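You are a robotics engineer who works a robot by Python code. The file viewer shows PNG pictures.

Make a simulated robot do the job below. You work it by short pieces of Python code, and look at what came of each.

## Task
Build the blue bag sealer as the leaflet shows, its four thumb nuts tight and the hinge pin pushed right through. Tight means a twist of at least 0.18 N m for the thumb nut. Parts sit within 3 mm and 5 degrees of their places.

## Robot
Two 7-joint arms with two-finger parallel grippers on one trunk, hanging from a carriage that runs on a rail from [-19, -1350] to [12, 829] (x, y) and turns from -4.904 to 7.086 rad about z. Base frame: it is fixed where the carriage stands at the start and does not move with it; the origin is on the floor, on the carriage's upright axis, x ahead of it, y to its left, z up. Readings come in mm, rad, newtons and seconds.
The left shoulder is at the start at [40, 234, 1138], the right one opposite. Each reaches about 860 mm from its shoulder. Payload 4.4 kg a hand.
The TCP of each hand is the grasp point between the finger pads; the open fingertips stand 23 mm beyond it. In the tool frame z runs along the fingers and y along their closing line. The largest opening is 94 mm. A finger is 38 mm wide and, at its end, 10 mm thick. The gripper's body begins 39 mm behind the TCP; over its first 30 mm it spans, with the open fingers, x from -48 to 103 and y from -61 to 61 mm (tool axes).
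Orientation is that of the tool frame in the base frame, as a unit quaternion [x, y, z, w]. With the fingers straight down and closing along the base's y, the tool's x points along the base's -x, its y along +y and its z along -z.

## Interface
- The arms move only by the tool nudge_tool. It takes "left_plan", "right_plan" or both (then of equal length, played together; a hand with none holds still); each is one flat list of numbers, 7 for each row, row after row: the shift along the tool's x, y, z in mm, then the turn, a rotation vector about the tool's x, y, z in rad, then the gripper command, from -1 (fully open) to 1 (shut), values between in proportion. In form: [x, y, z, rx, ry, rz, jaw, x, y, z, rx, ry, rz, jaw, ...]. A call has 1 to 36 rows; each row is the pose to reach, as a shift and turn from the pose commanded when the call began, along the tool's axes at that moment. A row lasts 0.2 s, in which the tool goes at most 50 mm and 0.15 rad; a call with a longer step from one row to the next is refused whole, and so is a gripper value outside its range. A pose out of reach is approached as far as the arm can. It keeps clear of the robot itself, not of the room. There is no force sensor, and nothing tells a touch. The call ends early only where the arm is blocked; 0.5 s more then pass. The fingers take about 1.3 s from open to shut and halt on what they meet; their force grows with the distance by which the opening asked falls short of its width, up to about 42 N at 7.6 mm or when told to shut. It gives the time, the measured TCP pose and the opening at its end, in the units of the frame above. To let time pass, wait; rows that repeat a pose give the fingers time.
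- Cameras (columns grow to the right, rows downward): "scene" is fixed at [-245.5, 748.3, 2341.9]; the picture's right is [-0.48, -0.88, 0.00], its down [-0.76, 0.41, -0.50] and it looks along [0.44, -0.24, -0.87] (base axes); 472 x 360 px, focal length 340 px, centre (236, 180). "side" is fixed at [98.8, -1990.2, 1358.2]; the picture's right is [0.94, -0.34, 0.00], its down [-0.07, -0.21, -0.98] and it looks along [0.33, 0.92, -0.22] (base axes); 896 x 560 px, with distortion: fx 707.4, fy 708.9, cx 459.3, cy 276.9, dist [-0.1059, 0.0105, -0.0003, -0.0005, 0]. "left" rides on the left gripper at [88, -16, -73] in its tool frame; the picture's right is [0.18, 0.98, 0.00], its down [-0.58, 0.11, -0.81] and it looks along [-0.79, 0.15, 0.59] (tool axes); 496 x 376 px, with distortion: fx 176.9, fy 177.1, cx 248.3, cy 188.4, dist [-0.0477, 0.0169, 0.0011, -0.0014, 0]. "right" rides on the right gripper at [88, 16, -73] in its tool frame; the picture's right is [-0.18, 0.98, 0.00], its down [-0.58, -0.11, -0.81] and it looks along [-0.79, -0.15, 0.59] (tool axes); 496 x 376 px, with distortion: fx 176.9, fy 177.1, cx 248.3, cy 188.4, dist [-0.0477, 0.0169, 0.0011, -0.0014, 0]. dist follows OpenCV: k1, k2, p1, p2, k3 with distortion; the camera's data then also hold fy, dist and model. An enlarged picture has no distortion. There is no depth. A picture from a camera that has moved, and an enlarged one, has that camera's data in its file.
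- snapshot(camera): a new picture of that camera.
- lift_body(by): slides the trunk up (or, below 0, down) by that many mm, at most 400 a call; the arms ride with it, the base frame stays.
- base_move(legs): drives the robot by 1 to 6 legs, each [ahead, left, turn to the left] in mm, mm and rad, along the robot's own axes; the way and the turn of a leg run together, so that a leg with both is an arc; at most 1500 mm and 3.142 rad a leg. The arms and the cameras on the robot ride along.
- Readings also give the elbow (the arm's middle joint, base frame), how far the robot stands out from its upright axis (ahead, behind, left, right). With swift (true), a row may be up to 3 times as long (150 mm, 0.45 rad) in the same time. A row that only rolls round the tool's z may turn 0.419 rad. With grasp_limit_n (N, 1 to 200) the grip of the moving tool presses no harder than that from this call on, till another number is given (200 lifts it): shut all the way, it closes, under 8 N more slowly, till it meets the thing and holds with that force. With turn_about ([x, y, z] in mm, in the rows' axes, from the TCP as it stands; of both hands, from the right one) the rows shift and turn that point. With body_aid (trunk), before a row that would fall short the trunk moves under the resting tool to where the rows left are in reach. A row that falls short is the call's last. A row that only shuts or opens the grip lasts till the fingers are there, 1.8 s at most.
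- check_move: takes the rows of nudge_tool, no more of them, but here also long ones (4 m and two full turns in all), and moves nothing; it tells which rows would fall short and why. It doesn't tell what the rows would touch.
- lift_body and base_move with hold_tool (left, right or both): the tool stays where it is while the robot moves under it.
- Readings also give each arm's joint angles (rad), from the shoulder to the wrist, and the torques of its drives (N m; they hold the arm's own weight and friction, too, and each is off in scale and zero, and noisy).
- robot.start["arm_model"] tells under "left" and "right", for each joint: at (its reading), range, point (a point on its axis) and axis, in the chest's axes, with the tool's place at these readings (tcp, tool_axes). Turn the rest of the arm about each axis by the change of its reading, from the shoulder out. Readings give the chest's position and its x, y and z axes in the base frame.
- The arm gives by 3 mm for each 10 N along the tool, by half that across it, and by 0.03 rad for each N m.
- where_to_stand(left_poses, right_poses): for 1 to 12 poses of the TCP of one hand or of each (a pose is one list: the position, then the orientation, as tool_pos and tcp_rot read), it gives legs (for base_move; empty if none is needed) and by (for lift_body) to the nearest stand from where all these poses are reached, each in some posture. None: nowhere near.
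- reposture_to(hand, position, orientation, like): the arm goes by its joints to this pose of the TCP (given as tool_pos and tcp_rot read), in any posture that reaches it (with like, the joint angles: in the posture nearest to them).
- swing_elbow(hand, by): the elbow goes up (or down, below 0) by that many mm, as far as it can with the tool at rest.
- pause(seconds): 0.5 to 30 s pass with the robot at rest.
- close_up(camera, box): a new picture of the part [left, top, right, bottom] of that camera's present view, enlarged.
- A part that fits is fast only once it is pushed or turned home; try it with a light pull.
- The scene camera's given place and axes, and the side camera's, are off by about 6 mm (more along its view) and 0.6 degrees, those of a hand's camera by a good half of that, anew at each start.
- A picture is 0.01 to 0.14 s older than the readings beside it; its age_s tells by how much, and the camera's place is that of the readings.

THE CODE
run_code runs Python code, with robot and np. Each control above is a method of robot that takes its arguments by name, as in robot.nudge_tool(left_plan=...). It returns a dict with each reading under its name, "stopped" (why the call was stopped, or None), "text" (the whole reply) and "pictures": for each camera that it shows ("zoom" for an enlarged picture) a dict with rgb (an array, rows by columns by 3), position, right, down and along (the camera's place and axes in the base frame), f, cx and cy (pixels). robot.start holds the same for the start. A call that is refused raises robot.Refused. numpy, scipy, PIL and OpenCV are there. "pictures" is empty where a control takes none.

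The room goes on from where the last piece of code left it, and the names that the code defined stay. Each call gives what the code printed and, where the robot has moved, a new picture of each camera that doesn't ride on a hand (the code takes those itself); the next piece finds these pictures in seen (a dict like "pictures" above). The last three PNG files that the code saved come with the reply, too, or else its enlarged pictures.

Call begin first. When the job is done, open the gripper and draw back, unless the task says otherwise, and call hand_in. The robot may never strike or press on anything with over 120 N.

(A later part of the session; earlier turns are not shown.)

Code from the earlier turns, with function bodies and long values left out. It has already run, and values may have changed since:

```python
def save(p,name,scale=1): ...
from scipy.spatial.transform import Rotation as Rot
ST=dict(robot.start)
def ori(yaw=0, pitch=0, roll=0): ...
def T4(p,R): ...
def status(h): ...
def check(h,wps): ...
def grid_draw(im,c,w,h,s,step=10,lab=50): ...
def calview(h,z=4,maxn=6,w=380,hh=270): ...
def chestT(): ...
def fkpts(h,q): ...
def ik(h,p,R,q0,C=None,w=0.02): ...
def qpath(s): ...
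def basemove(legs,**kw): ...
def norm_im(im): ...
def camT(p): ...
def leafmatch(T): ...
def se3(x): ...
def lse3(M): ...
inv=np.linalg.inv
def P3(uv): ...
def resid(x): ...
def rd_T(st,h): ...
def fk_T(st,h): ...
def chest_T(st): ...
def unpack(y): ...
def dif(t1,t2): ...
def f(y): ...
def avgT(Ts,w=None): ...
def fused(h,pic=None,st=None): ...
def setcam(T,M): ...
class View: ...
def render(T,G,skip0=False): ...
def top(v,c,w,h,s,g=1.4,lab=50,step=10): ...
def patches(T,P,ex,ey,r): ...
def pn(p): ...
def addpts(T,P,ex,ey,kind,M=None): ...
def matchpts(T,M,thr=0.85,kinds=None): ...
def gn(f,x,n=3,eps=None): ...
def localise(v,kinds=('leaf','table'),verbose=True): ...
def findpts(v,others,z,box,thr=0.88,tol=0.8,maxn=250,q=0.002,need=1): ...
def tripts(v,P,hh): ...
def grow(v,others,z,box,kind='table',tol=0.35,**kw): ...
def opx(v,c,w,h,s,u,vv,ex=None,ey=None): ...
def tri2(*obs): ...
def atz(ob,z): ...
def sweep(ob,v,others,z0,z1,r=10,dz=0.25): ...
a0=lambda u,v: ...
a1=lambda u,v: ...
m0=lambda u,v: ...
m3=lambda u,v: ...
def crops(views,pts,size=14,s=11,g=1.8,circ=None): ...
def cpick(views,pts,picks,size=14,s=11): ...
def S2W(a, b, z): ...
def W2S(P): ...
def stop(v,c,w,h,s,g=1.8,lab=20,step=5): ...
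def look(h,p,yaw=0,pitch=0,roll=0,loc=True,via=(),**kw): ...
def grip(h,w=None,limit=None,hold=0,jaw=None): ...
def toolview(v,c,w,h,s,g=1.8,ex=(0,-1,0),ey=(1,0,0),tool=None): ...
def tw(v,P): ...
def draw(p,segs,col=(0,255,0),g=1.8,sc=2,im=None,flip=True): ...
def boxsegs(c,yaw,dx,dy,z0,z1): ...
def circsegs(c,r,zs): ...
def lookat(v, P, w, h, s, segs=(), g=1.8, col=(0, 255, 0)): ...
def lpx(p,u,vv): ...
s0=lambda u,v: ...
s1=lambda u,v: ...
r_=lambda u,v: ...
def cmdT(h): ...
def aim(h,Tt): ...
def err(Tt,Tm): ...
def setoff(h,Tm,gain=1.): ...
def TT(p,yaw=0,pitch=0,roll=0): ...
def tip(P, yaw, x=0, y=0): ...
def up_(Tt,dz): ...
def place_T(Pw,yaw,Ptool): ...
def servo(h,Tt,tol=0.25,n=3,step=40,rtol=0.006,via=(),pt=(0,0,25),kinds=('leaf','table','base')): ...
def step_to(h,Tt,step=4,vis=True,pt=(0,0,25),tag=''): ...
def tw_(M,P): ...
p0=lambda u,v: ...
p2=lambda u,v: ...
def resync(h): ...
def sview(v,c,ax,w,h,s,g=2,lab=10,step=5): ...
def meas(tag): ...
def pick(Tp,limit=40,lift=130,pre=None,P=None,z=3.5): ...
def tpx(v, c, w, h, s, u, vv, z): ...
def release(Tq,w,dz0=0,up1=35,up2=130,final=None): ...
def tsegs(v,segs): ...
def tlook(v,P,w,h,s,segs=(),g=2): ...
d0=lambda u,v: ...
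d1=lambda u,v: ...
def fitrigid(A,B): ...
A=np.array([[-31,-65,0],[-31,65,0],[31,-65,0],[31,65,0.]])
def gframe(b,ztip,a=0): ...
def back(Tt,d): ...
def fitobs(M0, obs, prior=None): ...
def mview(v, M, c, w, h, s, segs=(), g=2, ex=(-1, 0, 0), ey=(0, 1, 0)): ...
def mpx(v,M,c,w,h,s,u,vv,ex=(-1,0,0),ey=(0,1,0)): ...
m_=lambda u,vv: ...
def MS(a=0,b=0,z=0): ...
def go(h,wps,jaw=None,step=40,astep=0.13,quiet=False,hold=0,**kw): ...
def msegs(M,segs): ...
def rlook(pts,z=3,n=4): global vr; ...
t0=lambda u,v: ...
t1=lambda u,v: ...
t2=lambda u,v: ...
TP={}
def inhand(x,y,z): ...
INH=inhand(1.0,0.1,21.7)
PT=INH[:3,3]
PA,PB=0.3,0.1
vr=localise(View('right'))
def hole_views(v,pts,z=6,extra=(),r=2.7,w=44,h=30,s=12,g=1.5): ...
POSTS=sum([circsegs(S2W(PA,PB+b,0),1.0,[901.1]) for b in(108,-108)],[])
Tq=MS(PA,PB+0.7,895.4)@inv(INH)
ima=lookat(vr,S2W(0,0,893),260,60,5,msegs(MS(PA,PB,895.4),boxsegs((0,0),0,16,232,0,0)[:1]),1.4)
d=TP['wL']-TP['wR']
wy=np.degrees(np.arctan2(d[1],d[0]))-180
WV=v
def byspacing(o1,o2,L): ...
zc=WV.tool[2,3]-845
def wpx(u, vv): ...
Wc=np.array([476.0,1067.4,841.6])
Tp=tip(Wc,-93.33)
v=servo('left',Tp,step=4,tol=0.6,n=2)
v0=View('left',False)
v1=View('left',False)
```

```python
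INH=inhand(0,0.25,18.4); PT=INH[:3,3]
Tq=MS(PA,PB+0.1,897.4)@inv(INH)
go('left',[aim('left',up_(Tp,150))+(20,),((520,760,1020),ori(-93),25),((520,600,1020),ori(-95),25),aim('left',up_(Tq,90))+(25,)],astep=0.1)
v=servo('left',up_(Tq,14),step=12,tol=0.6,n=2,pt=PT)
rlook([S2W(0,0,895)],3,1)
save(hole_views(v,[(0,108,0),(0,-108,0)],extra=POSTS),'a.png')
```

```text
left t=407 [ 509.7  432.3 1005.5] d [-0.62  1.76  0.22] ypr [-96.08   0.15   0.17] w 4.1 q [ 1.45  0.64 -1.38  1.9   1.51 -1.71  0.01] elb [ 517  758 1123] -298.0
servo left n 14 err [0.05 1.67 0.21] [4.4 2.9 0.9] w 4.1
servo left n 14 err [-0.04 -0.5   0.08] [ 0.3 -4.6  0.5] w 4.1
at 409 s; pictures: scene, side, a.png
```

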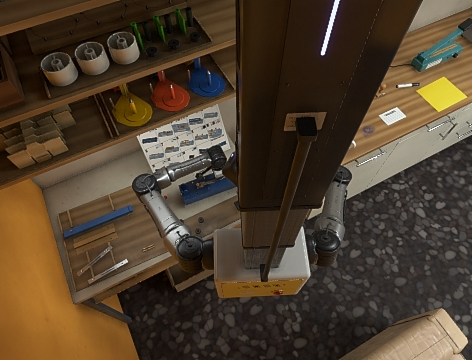

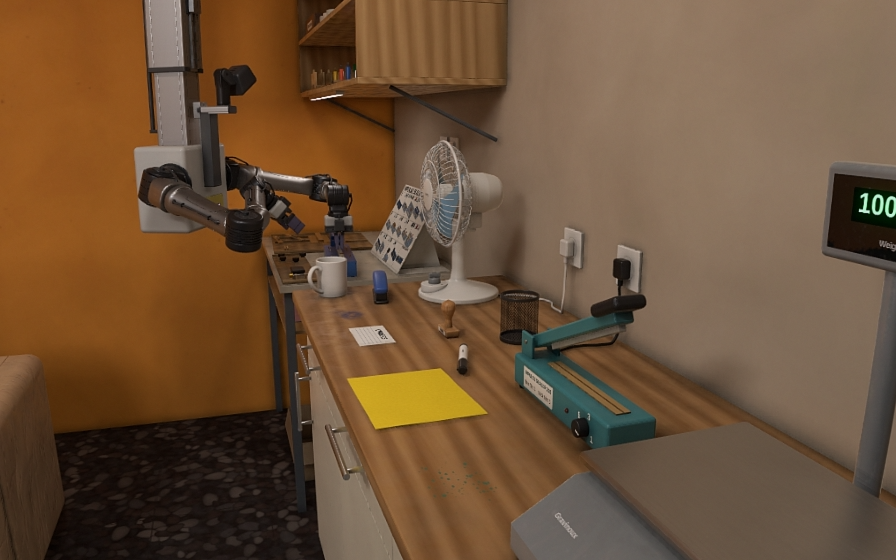

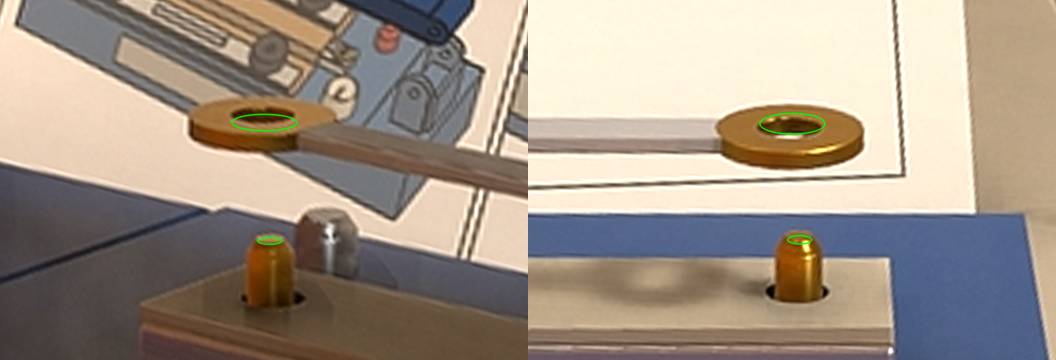

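```python
v=servo('left',up_(Tq,7.5),step=5,tol=0.55,n=3,pt=PT)
for dz in(4.5,2.5):
    v=step_to('left',up_(Tq,dz),pt=PT,step=2)
rlook([S2W(0,0,895)],3,1)
save(hole_views(v,[(0,108,0),(0,-108,0)],extra=POSTS),'a.png')
```

```text
servo left n 11 err [-0.62 -1.4   0.49] [ 0.1 -5.4  0.6] w 4.1
servo left n 12 err [ 0.69  0.43 -0.44] [ 0.4 -4.   0.9] w 4.1
servo left n 12 err [ 0.31 -0.1   0.1 ] [-1.8  3.5  1.6] w 4.1
 z aim 901.9 off [ 0.23  0.62 -0.53] [ 1.1 -3.1 -0.3] n 11 w 4.1 tq [19.7  0.4  7.7  0.6  0.1 -0.2  0.1]
 z aim 899.9 off [0.54 0.66 0.46] [ 0.8 -2.5 -1.6] n 11 w 4.1 tq [18.   1.3  7.6  1.  -0.1  0.   0.1]
at 412 s; pictures: scene, side, a.png
```

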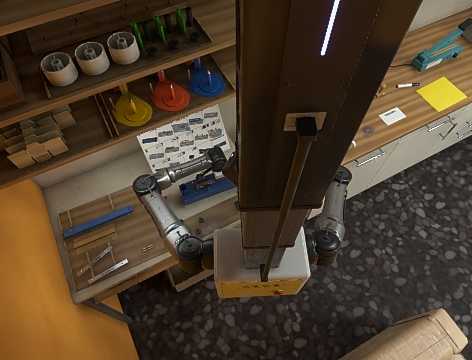

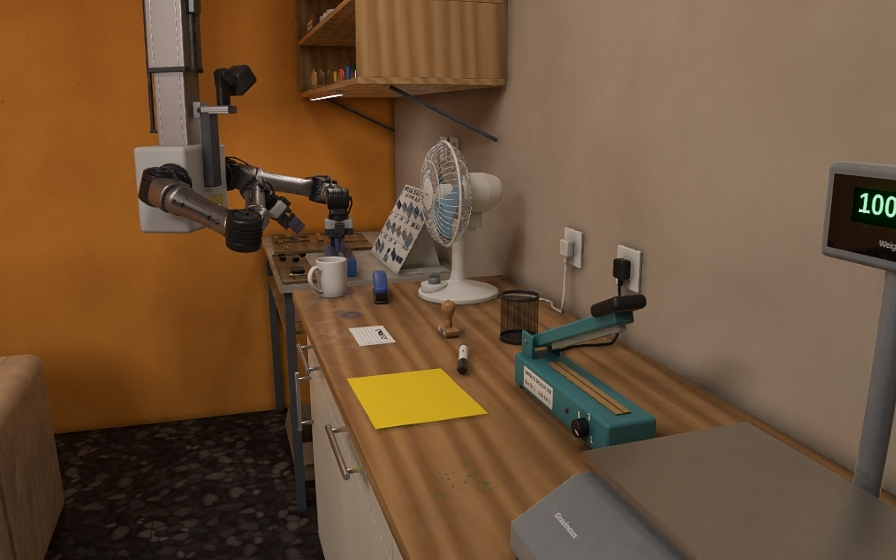

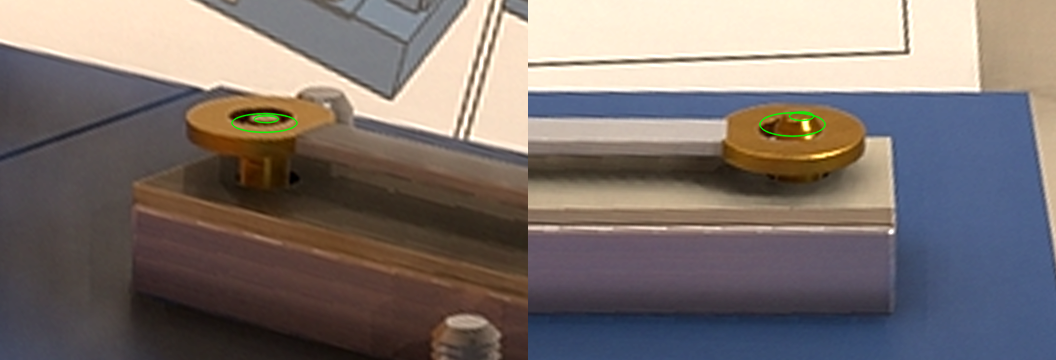

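```python
release(Tq,11,2.9,up1=20,up2=110)
rlook([S2W(0,b,895) for b in(-115,115)],5,4)
ima=np.hstack([lookat(vr,S2W(0,b,895),60,30,10,(),1.4) for b in(108,-108)])
grip('left',34)
MC=fitrigid(np.array([[-31,65,0],[-31,-65,0],[31,-65,0.]]),np.array([[503.9,1131.1,836.8],[496.3,1001.2,836.8],[558.2,997.6,836.8]]))
GC=gframe(0,2.2); Tp=MC@GC
v=servo('left',up_(Tp,30),via=[((520,760,1020),ori(-93)),aim('left',up_(Tp,140))],step=20,tol=0.7,n=2); v.more([tw_(MC,(a,b,0)) for a in(-40,40) for b in(-70,70)],3,4)
COV=sum([circsegs(p,3.1,[0]) for p in A],[])+boxsegs((0,0),0,20,186,0,11)
save(ima,'a.png'); save(mview(v,MC,(0,0,0),100,160,5,COV,1.5),'b.png')
```

```text
left width 11.1
left width 34.2
servo left n 0 err [ 0.1  -0.51 -0.27] [-0.2  3.1 -1.7] w 34.2
at 422 s; pictures: scene, side, a.png, b.png
```

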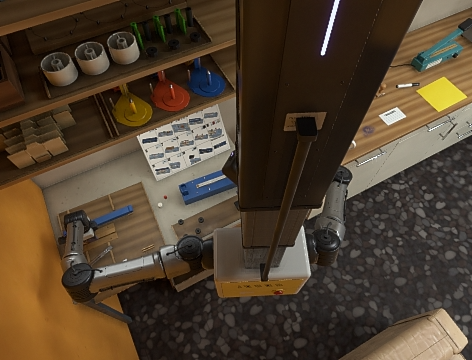

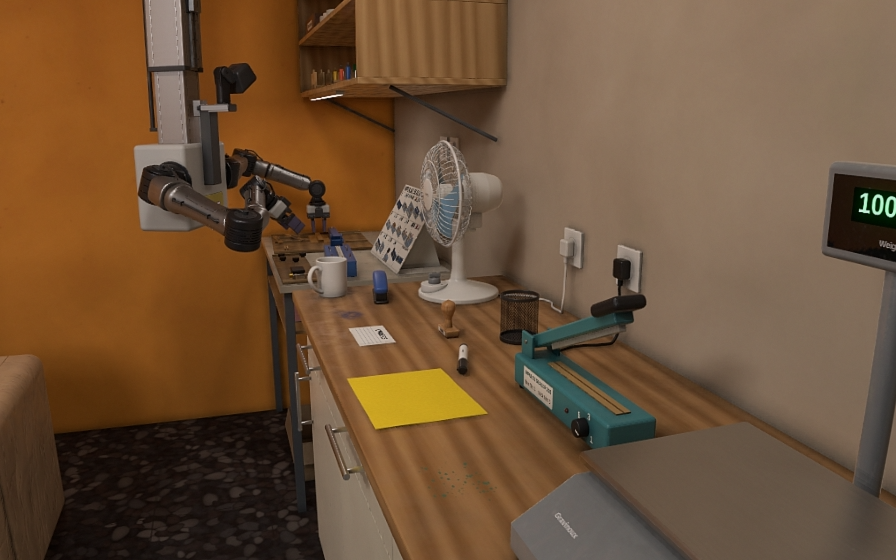

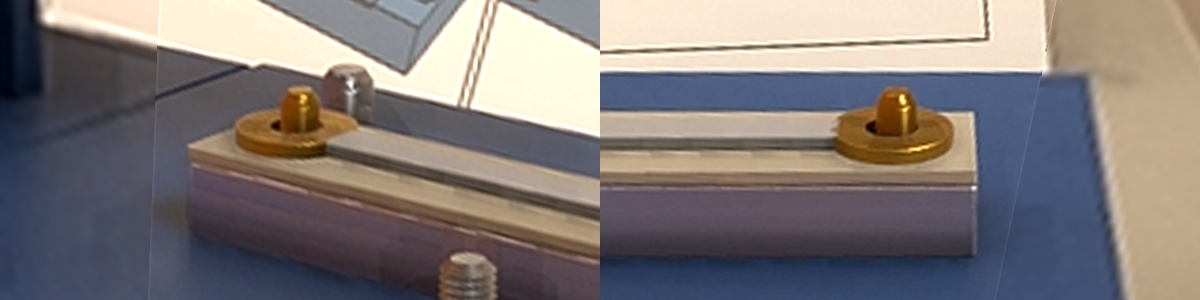

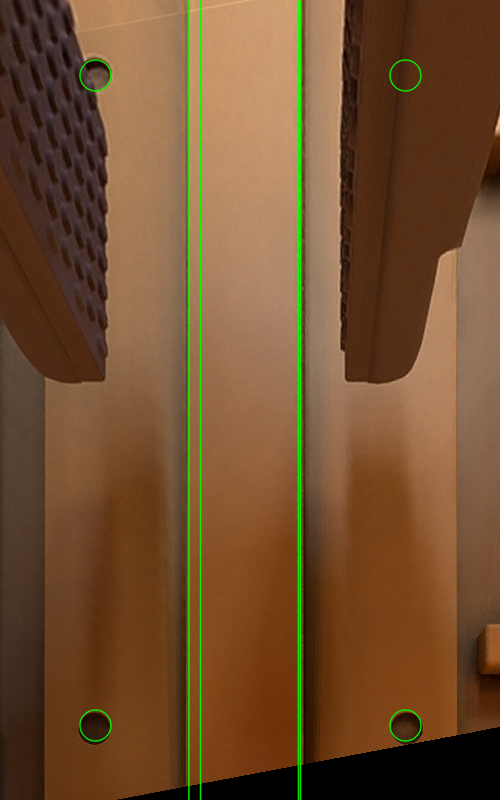

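```python
GC=gframe(6,2.2); Tp=MC@GC
go('left',[aim('left',up_(Tp,15))+(8,)],quiet=True)
v0,v1=pick(Tp,limit=20,lift=60,pre=25)
v1.more([tw(v1,p) for p in[(59,-35,25),(59,35,25)]],4,2); print(tw_(inv(v0.tool),MC[:3,3]))
Mh=v1.tool@inv(GC); save(mview(v1,Mh,(0,45,0),100,70,8,COV,1.5),'a.png')
```

```text
left width 25.3
left width 20.3
at grasp [ 531.7  1070.6   861.02] n 0 tilt [ 0.  -3.6  1.9]
left t=427 [ 531.  1071.4  922.9] d [-0.14  1.63  1.15] ypr [-93.24  -0.     0.16] w 20.3 q [ 1.35  1.91 -1.66  1.61  1.64 -1.27 -1.49] elb [ 218 1084 1179] -298.0
[-6.31 -0.38 24.22]
at 427 s; pictures: scene, side, a.png
```

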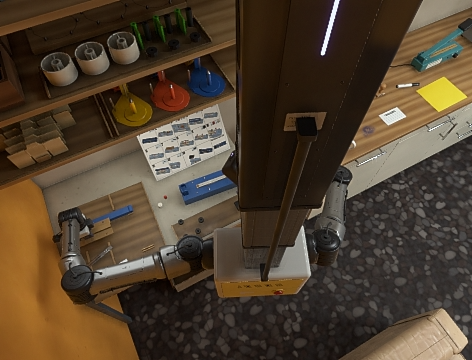

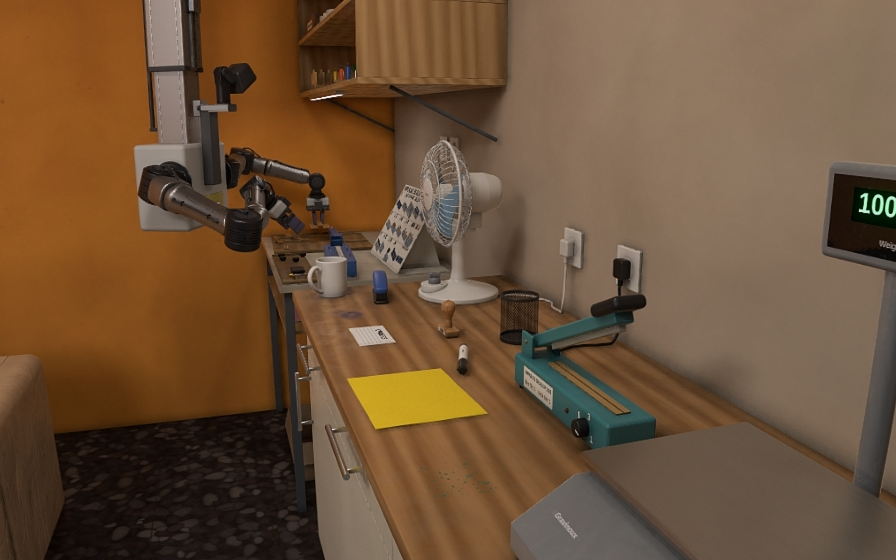

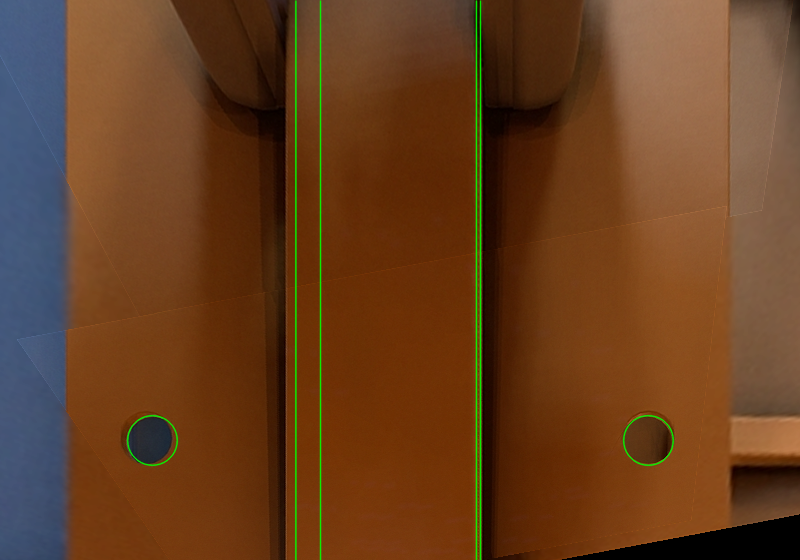

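```python
m_=lambda u,vv:mpx(v1,Mh,(0,45,0),100,70,8,u,vv)
Mh2=fitobs(Mh,[((31,65,0),m_(146.5,437)),((-31,65,0),m_(648,436.7))],prior=[.01,.01,.01,100,100,30]); INH=inv(v1.tool)@Mh2; PT=INH[:3,3]; print(PT)
Tq=MS(0.13,0.03,887)@inv(INH)
go('left',[aim('left',up_(Tp,150))+(20,),((530,760,1020),ori(-93),25),((520,600,1020),ori(-95),25),aim('left',up_(Tq,100))+(25,)],astep=0.1)
v=servo('left',up_(Tq,24),step=12,tol=0.6,n=2,pt=PT)
rlook([S2W(0,0,895)],3,1)
STUDS=sum([circsegs(S2W(p[0]+0.13,p[1],0),1.5,[901.2]) for p in A],[])
save(hole_views(v,[(-31,65,0),(-31,-65,0)],extra=STUDS,r=3.1),'a.png')
```

```text
fit shift [ 0.21 -0.09  1.06] [0.  0.  0.4] res [0.01 0.01]
[-6.09  0.21 24.14]
left t=434 [ 509.3  439.4 1010.1] d [-1.57  2.3  -0.79] ypr [-96.16  -0.26   0.23] w 20.3 q [ 1.48  0.67 -1.41  1.91  1.53 -1.69  0.01] elb [ 519  764 1135] -298.0
servo left n 14 err [-0.53 -0.65  0.27] [-0.7  5.5  3.6] w 20.3
servo left n 14 err [0.07 0.44 0.25] [-0.9  5.4  3.6] w 20.3
at 436 s; pictures: scene, side, a.png
```

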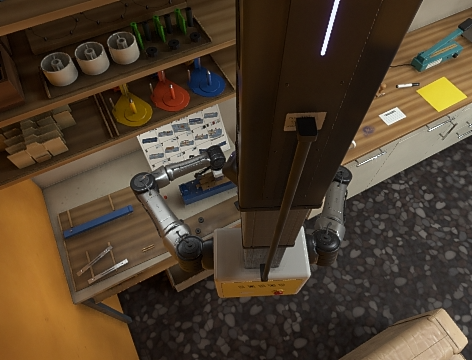

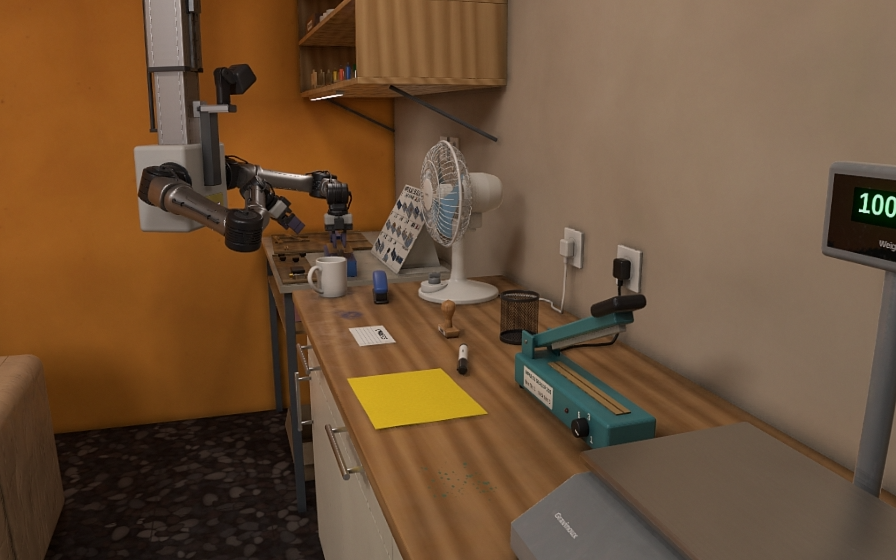

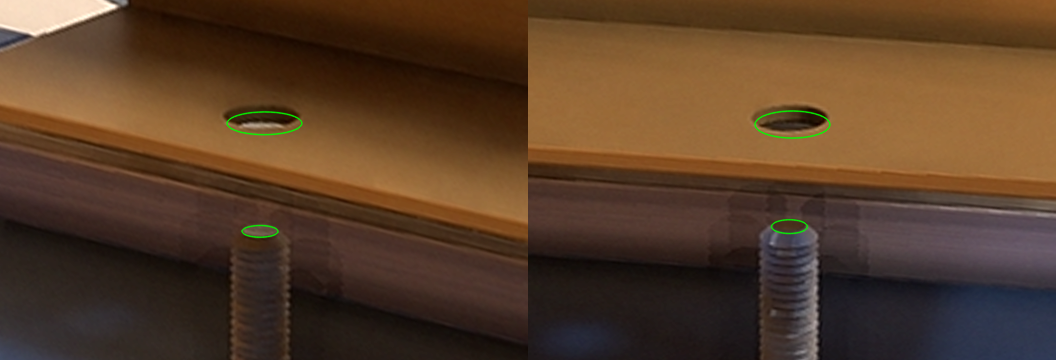

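```python
def thread(Tq,PT,hover,steps,zref,tol=0.55,lim=2.0):
    v=servo('left',up_(Tq,hover),step=5,tol=tol,n=3,pt=PT)
    for dz in steps:
        v=step_to('left',up_(Tq,dz),pt=PT,step=2)
        if tw(v,PT)[2]-(zref+dz)>lim: print('resisted'); break
    return v
v=thread(Tq,PT,17.5,(14,11,7,3,0.5,-1),887)
print(W2S(tw(v,PT)))
rlook([S2W(0,b,890) for b in(-115,115)],4,3)
save(lookat(vr,S2W(0,0,890),260,70,5,(),1.4),'a.png')
```

```text
servo left n 12 err [0.3  0.57 1.08] [-1.4  4.8  3.5] w 20.3
servo left n 11 err [-0.38 -0.87 -0.31] [-5.3 -3.1 -5.3] w 20.3
servo left n 12 err [ 0.45  0.41 -0.13] [-5.  -1.6 -5.1] w 20.3
 z aim 901.0 off [-0.28 -0.46  0.67] [4.4 1.7 4.4] n 10 w 20.3 tq [18.8  0.1  7.7  0.5 -0.   0.   0.1]
 z aim 898.0 off [ 0.17  0.29 -0.26] [4.7 1.6 4.6] n 8 w 20.3 tq [19.   1.2  7.9  1.1  0.  -0.1  0. ]
 z aim 894.0 off [0.56 0.07 0.16] [5.  3.4 4.2] n 8 w 20.3 tq [19.1  0.2  7.9  0.7 -0.1 -0.   0.2]
 z aim 890.0 off [ 0.54  0.22 -0.04] [4.9 2.7 4.4] n 8 w 20.3 tq [19.   0.6  7.9  0.9 -0.   0.   0.1]
 z aim 887.5 off [ 0.12 -0.91  0.54] [4.7 1.6 4.4] n 8 w 20.3 tq [19.1  0.5  7.8  0.8 -0.  -0.1  0.2]
 z aim 886.0 off [ 0.32 -1.24  1.33] [-0.3 -0.2  4.4] n 8 w 20.3 tq [17.9  1.   7.   0.6 -0.  -0.1  0.1]
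[  0.45  -1.21 887.33]
at 442 s; pictures: scene, side, a.png
```

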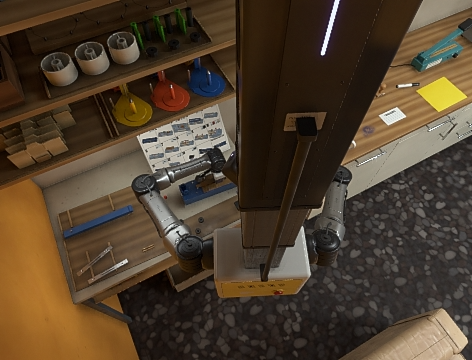

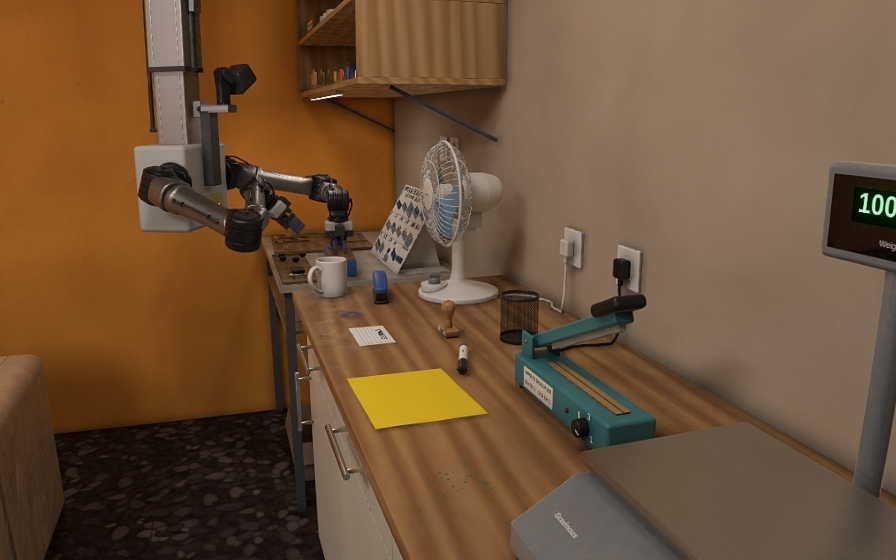

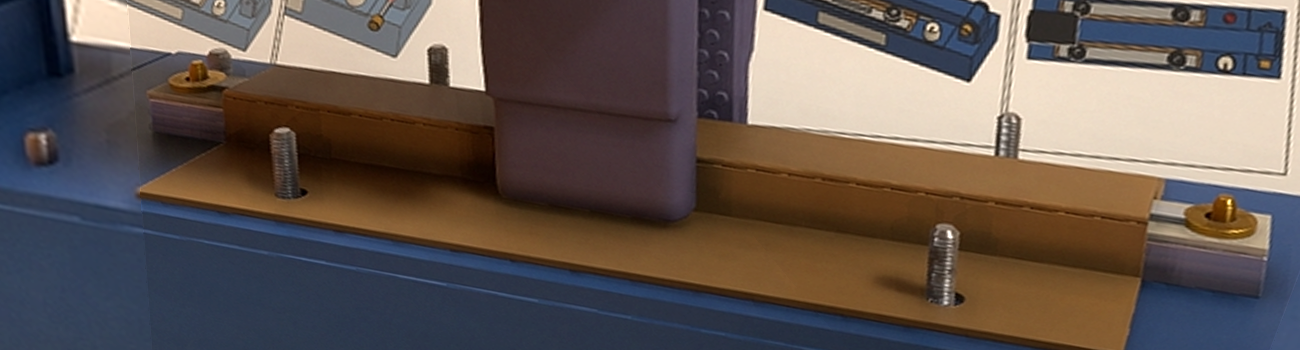

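```python
Tq=MS(0,0.9,887)@inv(INH); v=step_to('left',up_(Tq,0.8),pt=PT,step=2)
release(Tq,29,0.3,up1=20,up2=110); grip('left',17)
def barframe(hL,hR):
    hL=np.array(hL);hR=np.array(hR); d=hL-hR; return T4((hL+hR)/2,Rot.from_euler('z',np.arctan2(d[1],d[0])-np.pi/2))
MB=barframe((409.7,1157.8,846.2),(447.7,1033.4,846.2))
GB=gframe(5,1.8); Tp=MB@GB
BAR=sum([circsegs((0,b),3.1,[0]) for b in(65,-65)],[])+boxsegs((0,0),0,6,60,0,8)+boxsegs((0,0),0,18,180,0,0)[:1]
v=servo('left',up_(Tp,25),via=[((500,760,1020),ori(-85)),aim('left',up_(Tp,140))],step=20,tol=0.7,n=2); v.more([tw_(MB,(a,b,0)) for a in(-10,10) for b in(-40,70)],3.5,2)
save(np.rot90(mview(v,MB,(0,15,0),50,130,8,BAR,1.5)),'a.png')
```

```text
z aim 887.8 off [ 0.15 -0.72  0.01] [1.5 0.4 4.6] n 8 w 20.3 tq [18.9  0.4  7.7  1.  -0.  -0.2  0.2]
left width 39.5
left width 16.8
servo left n 0 err [-0.39 -0.01 -0.33] [1.6 0.8 1.9] w 16.8
at 455 s; pictures: scene, side, a.png
```

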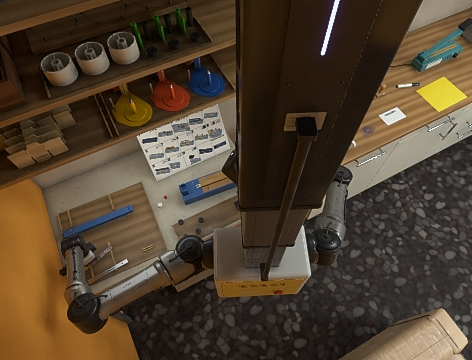

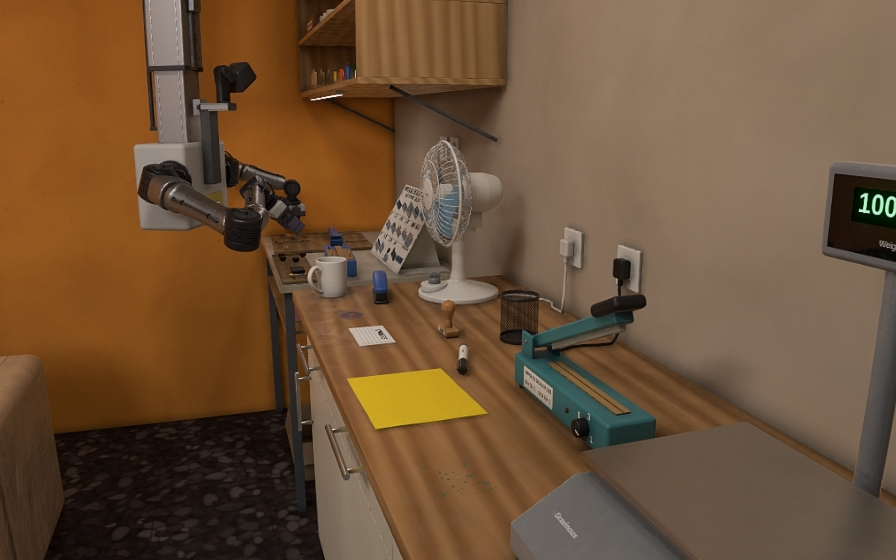

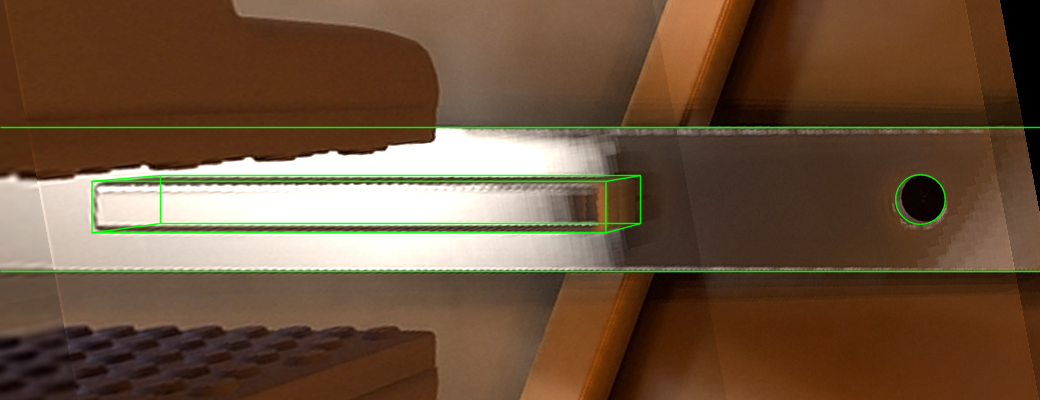

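```python
go('left',[aim('left',up_(Tp,12))+(8,)],quiet=True)
v0,v1=pick(Tp,limit=30,lift=50,pre=11)
v1.at(tw(v1,(50,0,25)),4); pc=tw_(inv(v0.tool),MB[:3,3]); print(pc)
INH=inhand(pc[0],0.2,pc[2]); save(np.rot90(mview(v1,v1.tool@INH,(0,45,0),40,70,12,BAR,1.5)),'a.png')
```

```text
left width 12.7
left width 5.4
at grasp [ 427.36 1100.21  871.96] n 0 tilt [-1.8  0.7 -3. ]
left t=460 [ 427.9 1100.6  922. ] d [1.45 1.65 0.22] ypr [-73.17   0.07  -0.09] w 5.4 q [ 1.5   2.19 -1.79  1.8   1.55 -1.29 -1.22] elb [ 114 1090 1176] -298.0
[-4.76 -0.02 25.76]
at 460 s; pictures: scene, side, a.png
```

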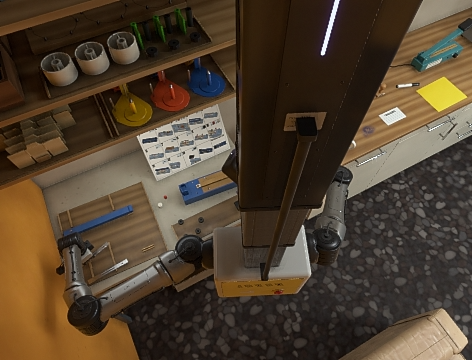

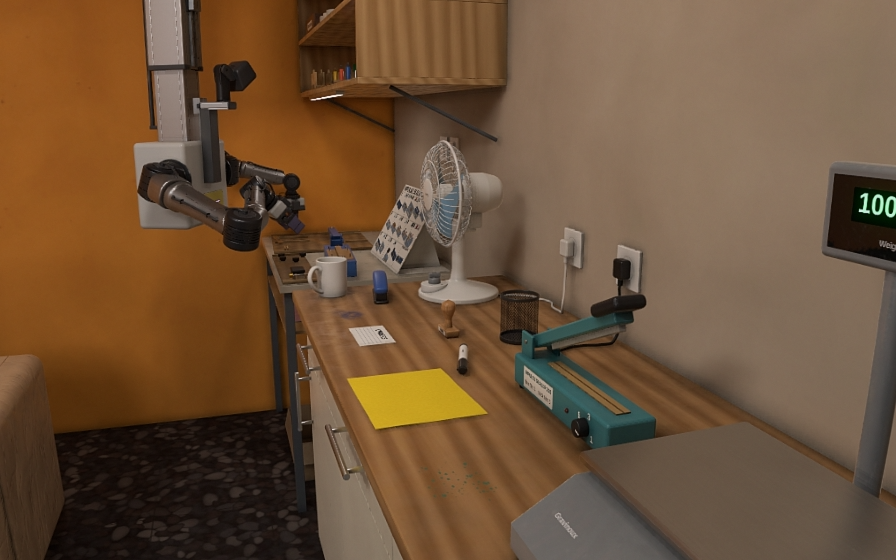

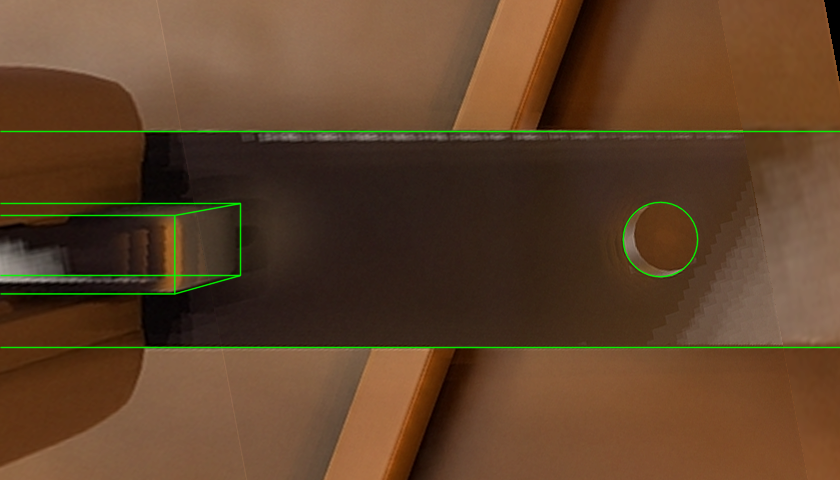

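```python
PT=INH[:3,3]; Tq=MS(31.1,0.03,890.2)@inv(INH)
go('left',[aim('left',up_(Tp,150))+(20,),((530,760,1020),ori(-90),25),((540,600,1020),ori(-95),25),aim('left',up_(Tq,100))+(25,)],astep=0.1)
v=servo('left',up_(Tq,22),step=12,tol=0.6,n=2,pt=PT)
rlook([S2W(0,0,895)],3,1)
save(hole_views(v,[(0,65,0),(0,-65,0)],extra=STUDS,r=3.1),'a.png')
```

```text
left t=467 [ 540.8  432.6 1016.2] d [-0.21  0.92 -0.54] ypr [-96.    -0.16  -0.01] w 5.4 q [ 1.41  0.63 -1.31  1.8   1.48 -1.76 -0.08] elb [ 517  751 1119] -305.0
servo left n 17 err [ 0.46  0.64 -0.08] [0.3 1.4 3. ] w 5.4
servo left n 18 err [-0.78 -0.01 -0.55] [-0.1  1.4  2. ] w 5.4
at 469 s; pictures: scene, side, a.png
```

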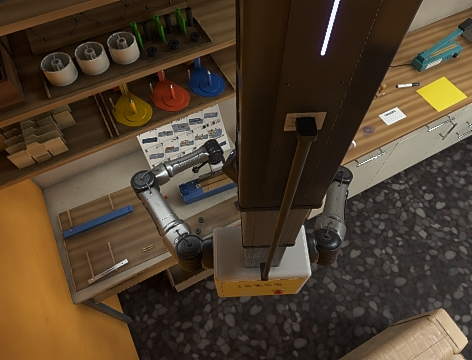

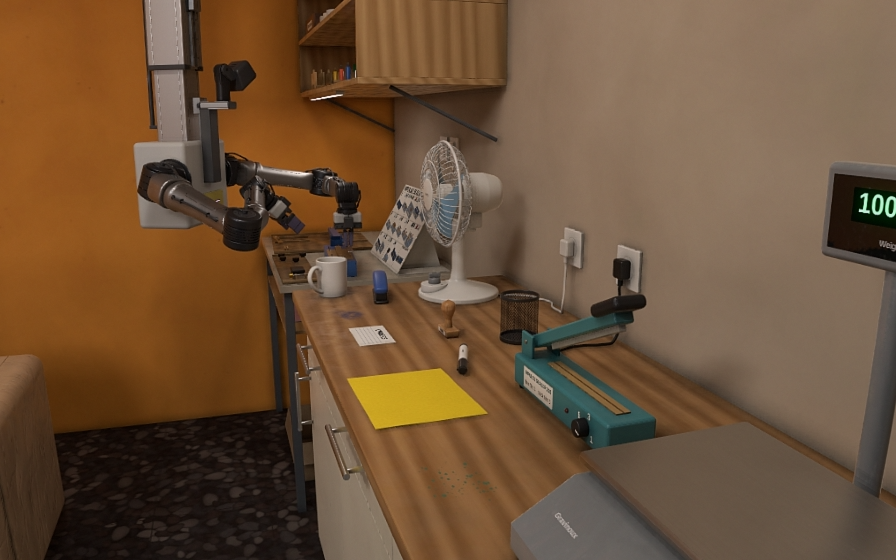

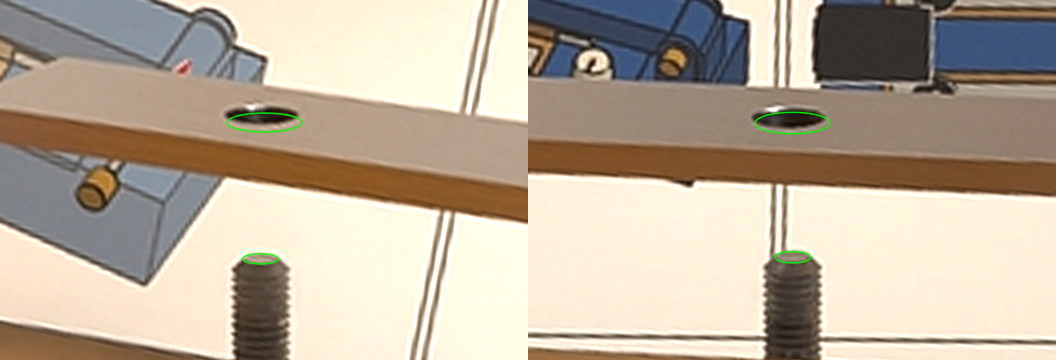

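```python
Tq=MS(31.1,-0.15,890.2)@inv(INH)
v=thread(Tq,PT,16.5,(13,10,6,2,0,-1),890.2)
print(W2S(tw(v,PT)))
if tw(v,PT)[2]<891.2:
    release(Tq,13,0.2,up1=20,up2=110); grip('left',17)
    rlook([S2W(0,b,890) for b in(-115,115)],4,3); save(lookat(vr,S2W(0,0,890),260,70,5,(),1.4),'a.png')
    MB=barframe((350.7,1123.5,846.2),(358.1,993.7,846.2)); Tp=MB@GB
    v=servo('left',up_(Tp,25),via=[((500,760,1020),ori(-88)),((440,1000,1020),ori(-88)),aim('left',up_(Tp,130))],step=20,tol=0.7,n=2); v.more([tw_(MB,(a,b,0)) for a in(-10,10) for b in(-40,70)],3.5,2)
    save(np.rot90(mview(v,MB,(0,15,0),40,130,7,BAR,1.5)),'b.png')
```

```text
servo left n 17 err [ 1.32  0.38 -0.04] [0.5 1.2 3. ] w 5.4
servo left n 15 err [-1.23  0.14  0.4 ] [-0.   2.1 -6.6] w 5.4
servo left n 15 err [ 0.12 -0.21 -0.38] [-0.4  1.5  1.7] w 5.4
 z aim 903.2 off [-0.35  0.25 -0.51] [ 0.7 -1.8 -2.1] n 14 w 5.4 tq [20.   0.2  8.1  0.7 -0.  -0.   0.1]
 z aim 900.2 off [-0.5   0.26  0.23] [ 0.7 -1.2 -2.1] n 14 w 5.4 tq [20.1  0.4  8.2  0.7 -0.  -0.   0.1]
 z aim 896.2 off [-0.59  0.34 -0.23] [ 0.9 -1.  -2.3] n 12 w 5.4 tq [20.2  0.4  8.4  1.  -0.   0.   0.1]
 z aim 892.2 off [ 0.1   0.   -0.49] [ 1.1 -1.3 -2.1] n 11 w 5.4 tq [20.3  1.2  8.4  1.3  0.1 -0.1  0.1]
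 z aim 890.2 off [-0.08  0.14  0.25] [ 0.1 -1.1 -2.5] n 11 w 5.4 tq [20.   1.   8.4  1.1  0.  -0.   0.1]
 z aim 889.2 off [-0.1   0.07  1.06] [-1.3 -1.4 -2.5] n 11 w 5.4 tq [19.7  1.2  8.1  1.2  0.  -0.1  0.1]
[ 31.    -0.08 890.26]
left width 13.1
left width 17.4
servo left n 0 err [ 0.02 -0.38 -0.18] [ 5.3 -0.8  2.3] w 17.4
at 485 s; pictures: scene, side, a.png, b.png
```

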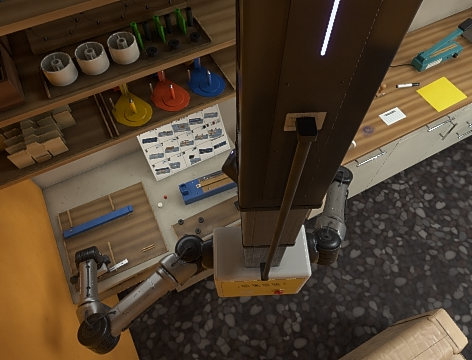

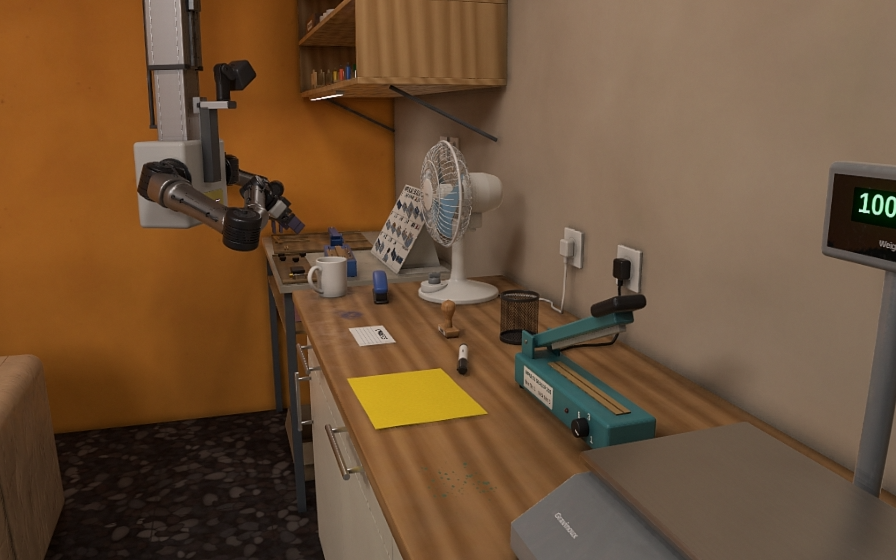

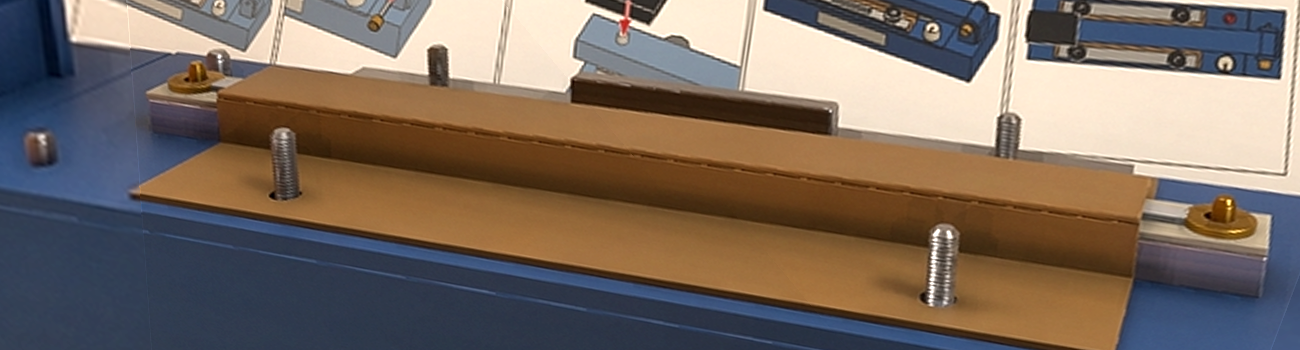

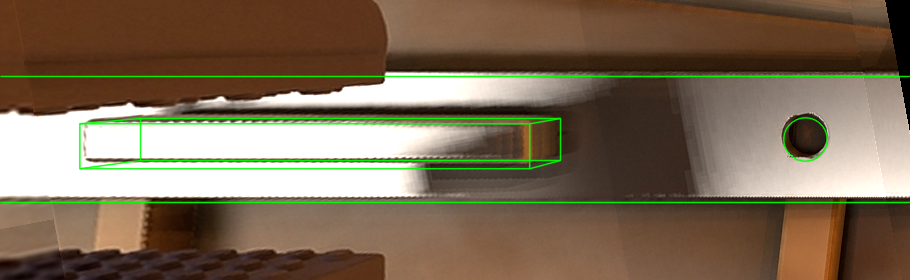

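```python
Tp=Tp@se3([0,-0.7,0,0,0,0])
go('left',[aim('left',up_(Tp,12))+(8,)],quiet=True)
v0,v1=pick(Tp,limit=30,lift=50,pre=11)
v1.at(tw(v1,(50,0,25)),4); pc=tw_(inv(v0.tool),MB[:3,3]); print(pc)
INH=inhand(pc[0],0.2,pc[2]); save(np.rot90(mview(v1,v1.tool@INH,(0,45,0),30,70,12,BAR,1.5)),'a.png')
PT=INH[:3,3]; Tq=MS(-30.85,0.0,890.2)@inv(INH)
go('left',[aim('left',up_(Tp,150))+(20,),((460,980,1020),ori(-88),25),((510,760,1020),ori(-90),25),((500,600,1020),ori(-95),25),aim('left',up_(Tq,100))+(25,)],astep=0.1)
v=servo('left',up_(Tq,22),step=12,tol=0.6,n=2,pt=PT)
rlook([S2W(0,0,895)],3,1)
save(hole_views(v,[(0,65,0),(0,-65,0)],extra=STUDS,r=3.1),'b.png')
```

```text
left width 11.1
left width 5.5
at grasp [ 353.41 1064.22  871.66] n 0 tilt [-3.6  2.  -3.3]
left t=490 [ 353.3 1064.5  923.7] d [0.88 1.22 2.18] ypr [-86.92   0.16  -0.17] w 5.5 q [ 1.52  2.39 -1.82  2.06  1.47 -1.3  -1.39] elb [  38 1076 1172] -305.0
[-5.57  0.74 25.47]
left t=497 [ 480.   441.3 1014.8] d [ 0.73  1.25 -1.4 ] ypr [-96.16   0.09  -0.08] w 5.5 q [ 1.46  0.66 -1.41  2.    1.53 -1.69  0.1 ] elb [ 518  765 1137] -305.0
servo left n 13 err [-0.12 -1.17 -0.31] [ 3.3 -1.9  1.9] w 5.5
servo left n 14 err [-0.21  0.17  0.2 ] [ 3.7 -1.6  2.8] w 5.5
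at 500 s; pictures: scene, side, a.png, b.png
```

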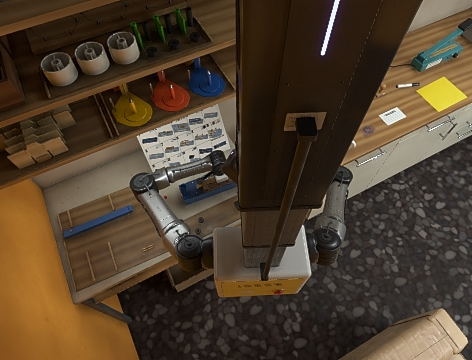

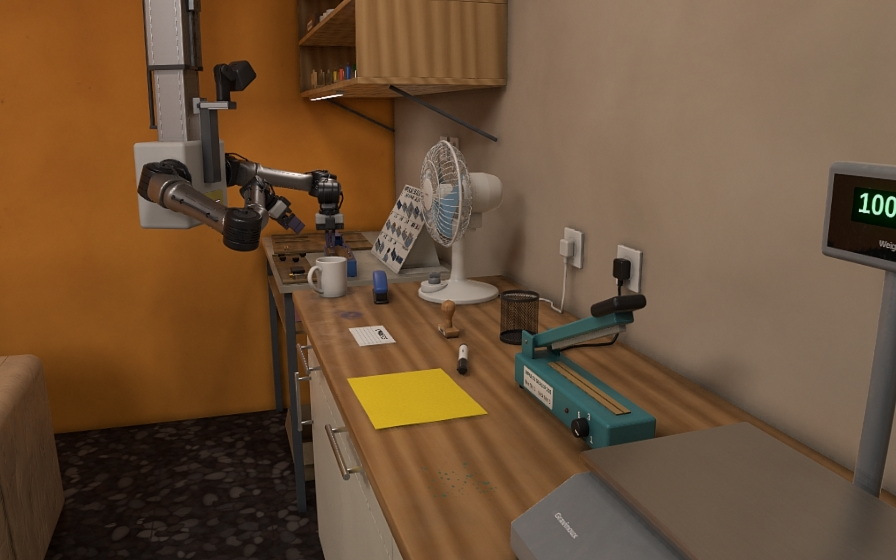

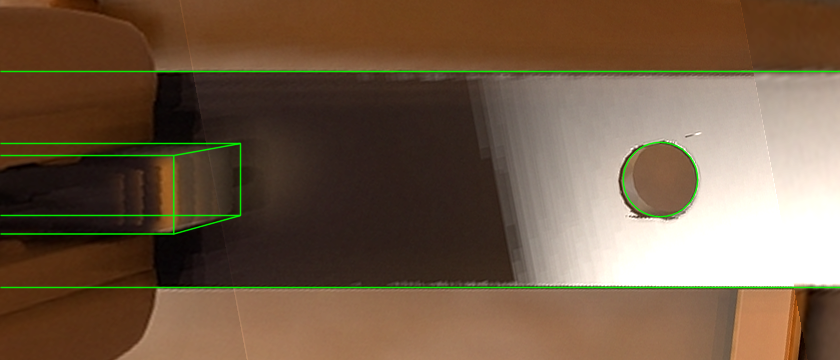

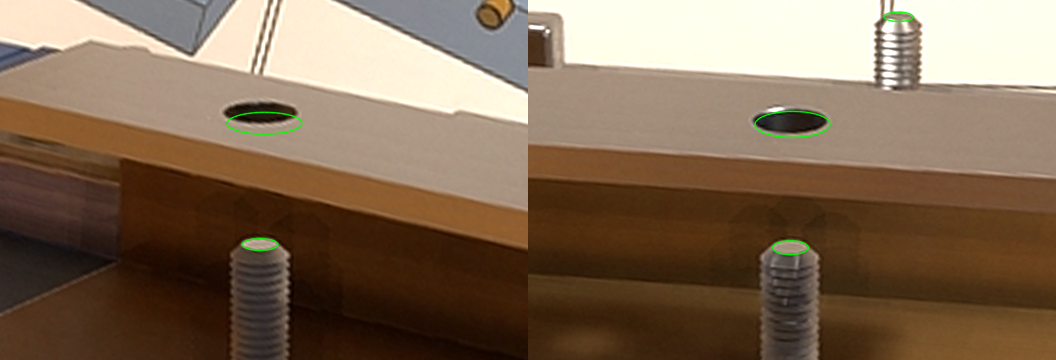

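```python
Tq=MS(-30.85,-0.15,890.2)@inv(INH)
v=thread(Tq,PT,16.5,(13,10,6,2,0,-1),890.2)
print(W2S(tw(v,PT)))
if tw(v,PT)[2]<891.2:
    release(Tq,13,0.2,up1=20,up2=130); grip('left',60)
    rlook([S2W(0,b,890) for b in(-115,115)],4,3); save(lookat(vr,S2W(0,0,890),260,70,5,(),1.4),'a.png')
    go('right',[((280,200,1080),ori(14,20))])
    go('left',[((560,480,1060),ori(-40))])
    hd=ST['robot x, y, heading'][2]; basemove([[-115*np.sin(hd),-115*np.cos(hd),0],[0,0,-hd]]); status('left'); status('right')
```

```text
servo left n 12 err [ 0.04 -0.21 -0.29] [ 3.7 -1.8  3.1] w 5.5
 z aim 903.2 off [-0.76 -0.77 -0.14] [-3.1  1.9 -2.1] n 9 w 5.5 tq [18.4  1.2  7.8  1.4 -0.   0.   0.1]
 z aim 900.2 off [-0.24 -0.79 -0.76] [-3.2  1.4 -2.5] n 9 w 5.5 tq [18.4  1.2  7.9  1.4  0.  -0.   0.2]
 z aim 896.2 off [-0.03 -0.76 -0.51] [-3.1  1.9 -2.4] n 8 w 5.5 tq [18.4  1.2  7.8  1.4  0.  -0.   0.1]
 z aim 892.2 off [-0.25 -0.51 -0.85] [-2.7  1.5 -2.6] n 6 w 5.5 tq [18.6  0.4  7.9  1.1 -0.   0.   0.1]
 z aim 890.2 off [-0.34 -0.79 -0.18] [-3.7  1.2 -2.3] n 6 w 5.5 tq [18.   1.   7.8  1.3 -0.1  0.   0.1]
 z aim 889.2 off [-0.57 -0.7   0.69] [-4.  -0.  -2.2] n 6 w 5.5 tq [17.2  1.2  6.7  1.3  0.3 -0.2  0.1]
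[-31.42  -0.85 889.89]
left width 13.5
left width 59.5
right t=511 [ 280.5  202.6 1080.3] d [0.5 2.6 0.3] ypr [14.23 20.09  0.05] w 93.8 q [ 1.41  0.92 -1.15  2.42  1.48 -1.59  0.76] elb [  44  -66 1143] -305.0
left t=513 [ 562.2  482.2 1060. ] d [2.2 2.2 0. ] ypr [-39.77  -0.     0.  ] w 59.5 q [ 1.5   0.76 -1.32  1.82  1.57 -1.77  0.82] elb [ 510  796 1157] -305.0
base [7.4, 406.8, 0.002]
left t=516 [ 521.9  616.1 1060.9] d [0.45 0.33 0.09] ypr [-13.89   0.11   0.01] w 59.5 q [ 1.5   0.76 -1.32  1.83  1.57 -1.77  0.81] elb [ 335  879 1159] -307.0
right t=516 [ 391.1  241.3 1078.6] d [-0.52  0.06 -0.88] ypr [40.23 20.04  0.14] w 93.8 q [ 1.41  0.91 -1.15  2.41  1.48 -1.59  0.77] elb [ 296 -104 1144] -307.0
at 516 s; pictures: scene, side, a.png
```

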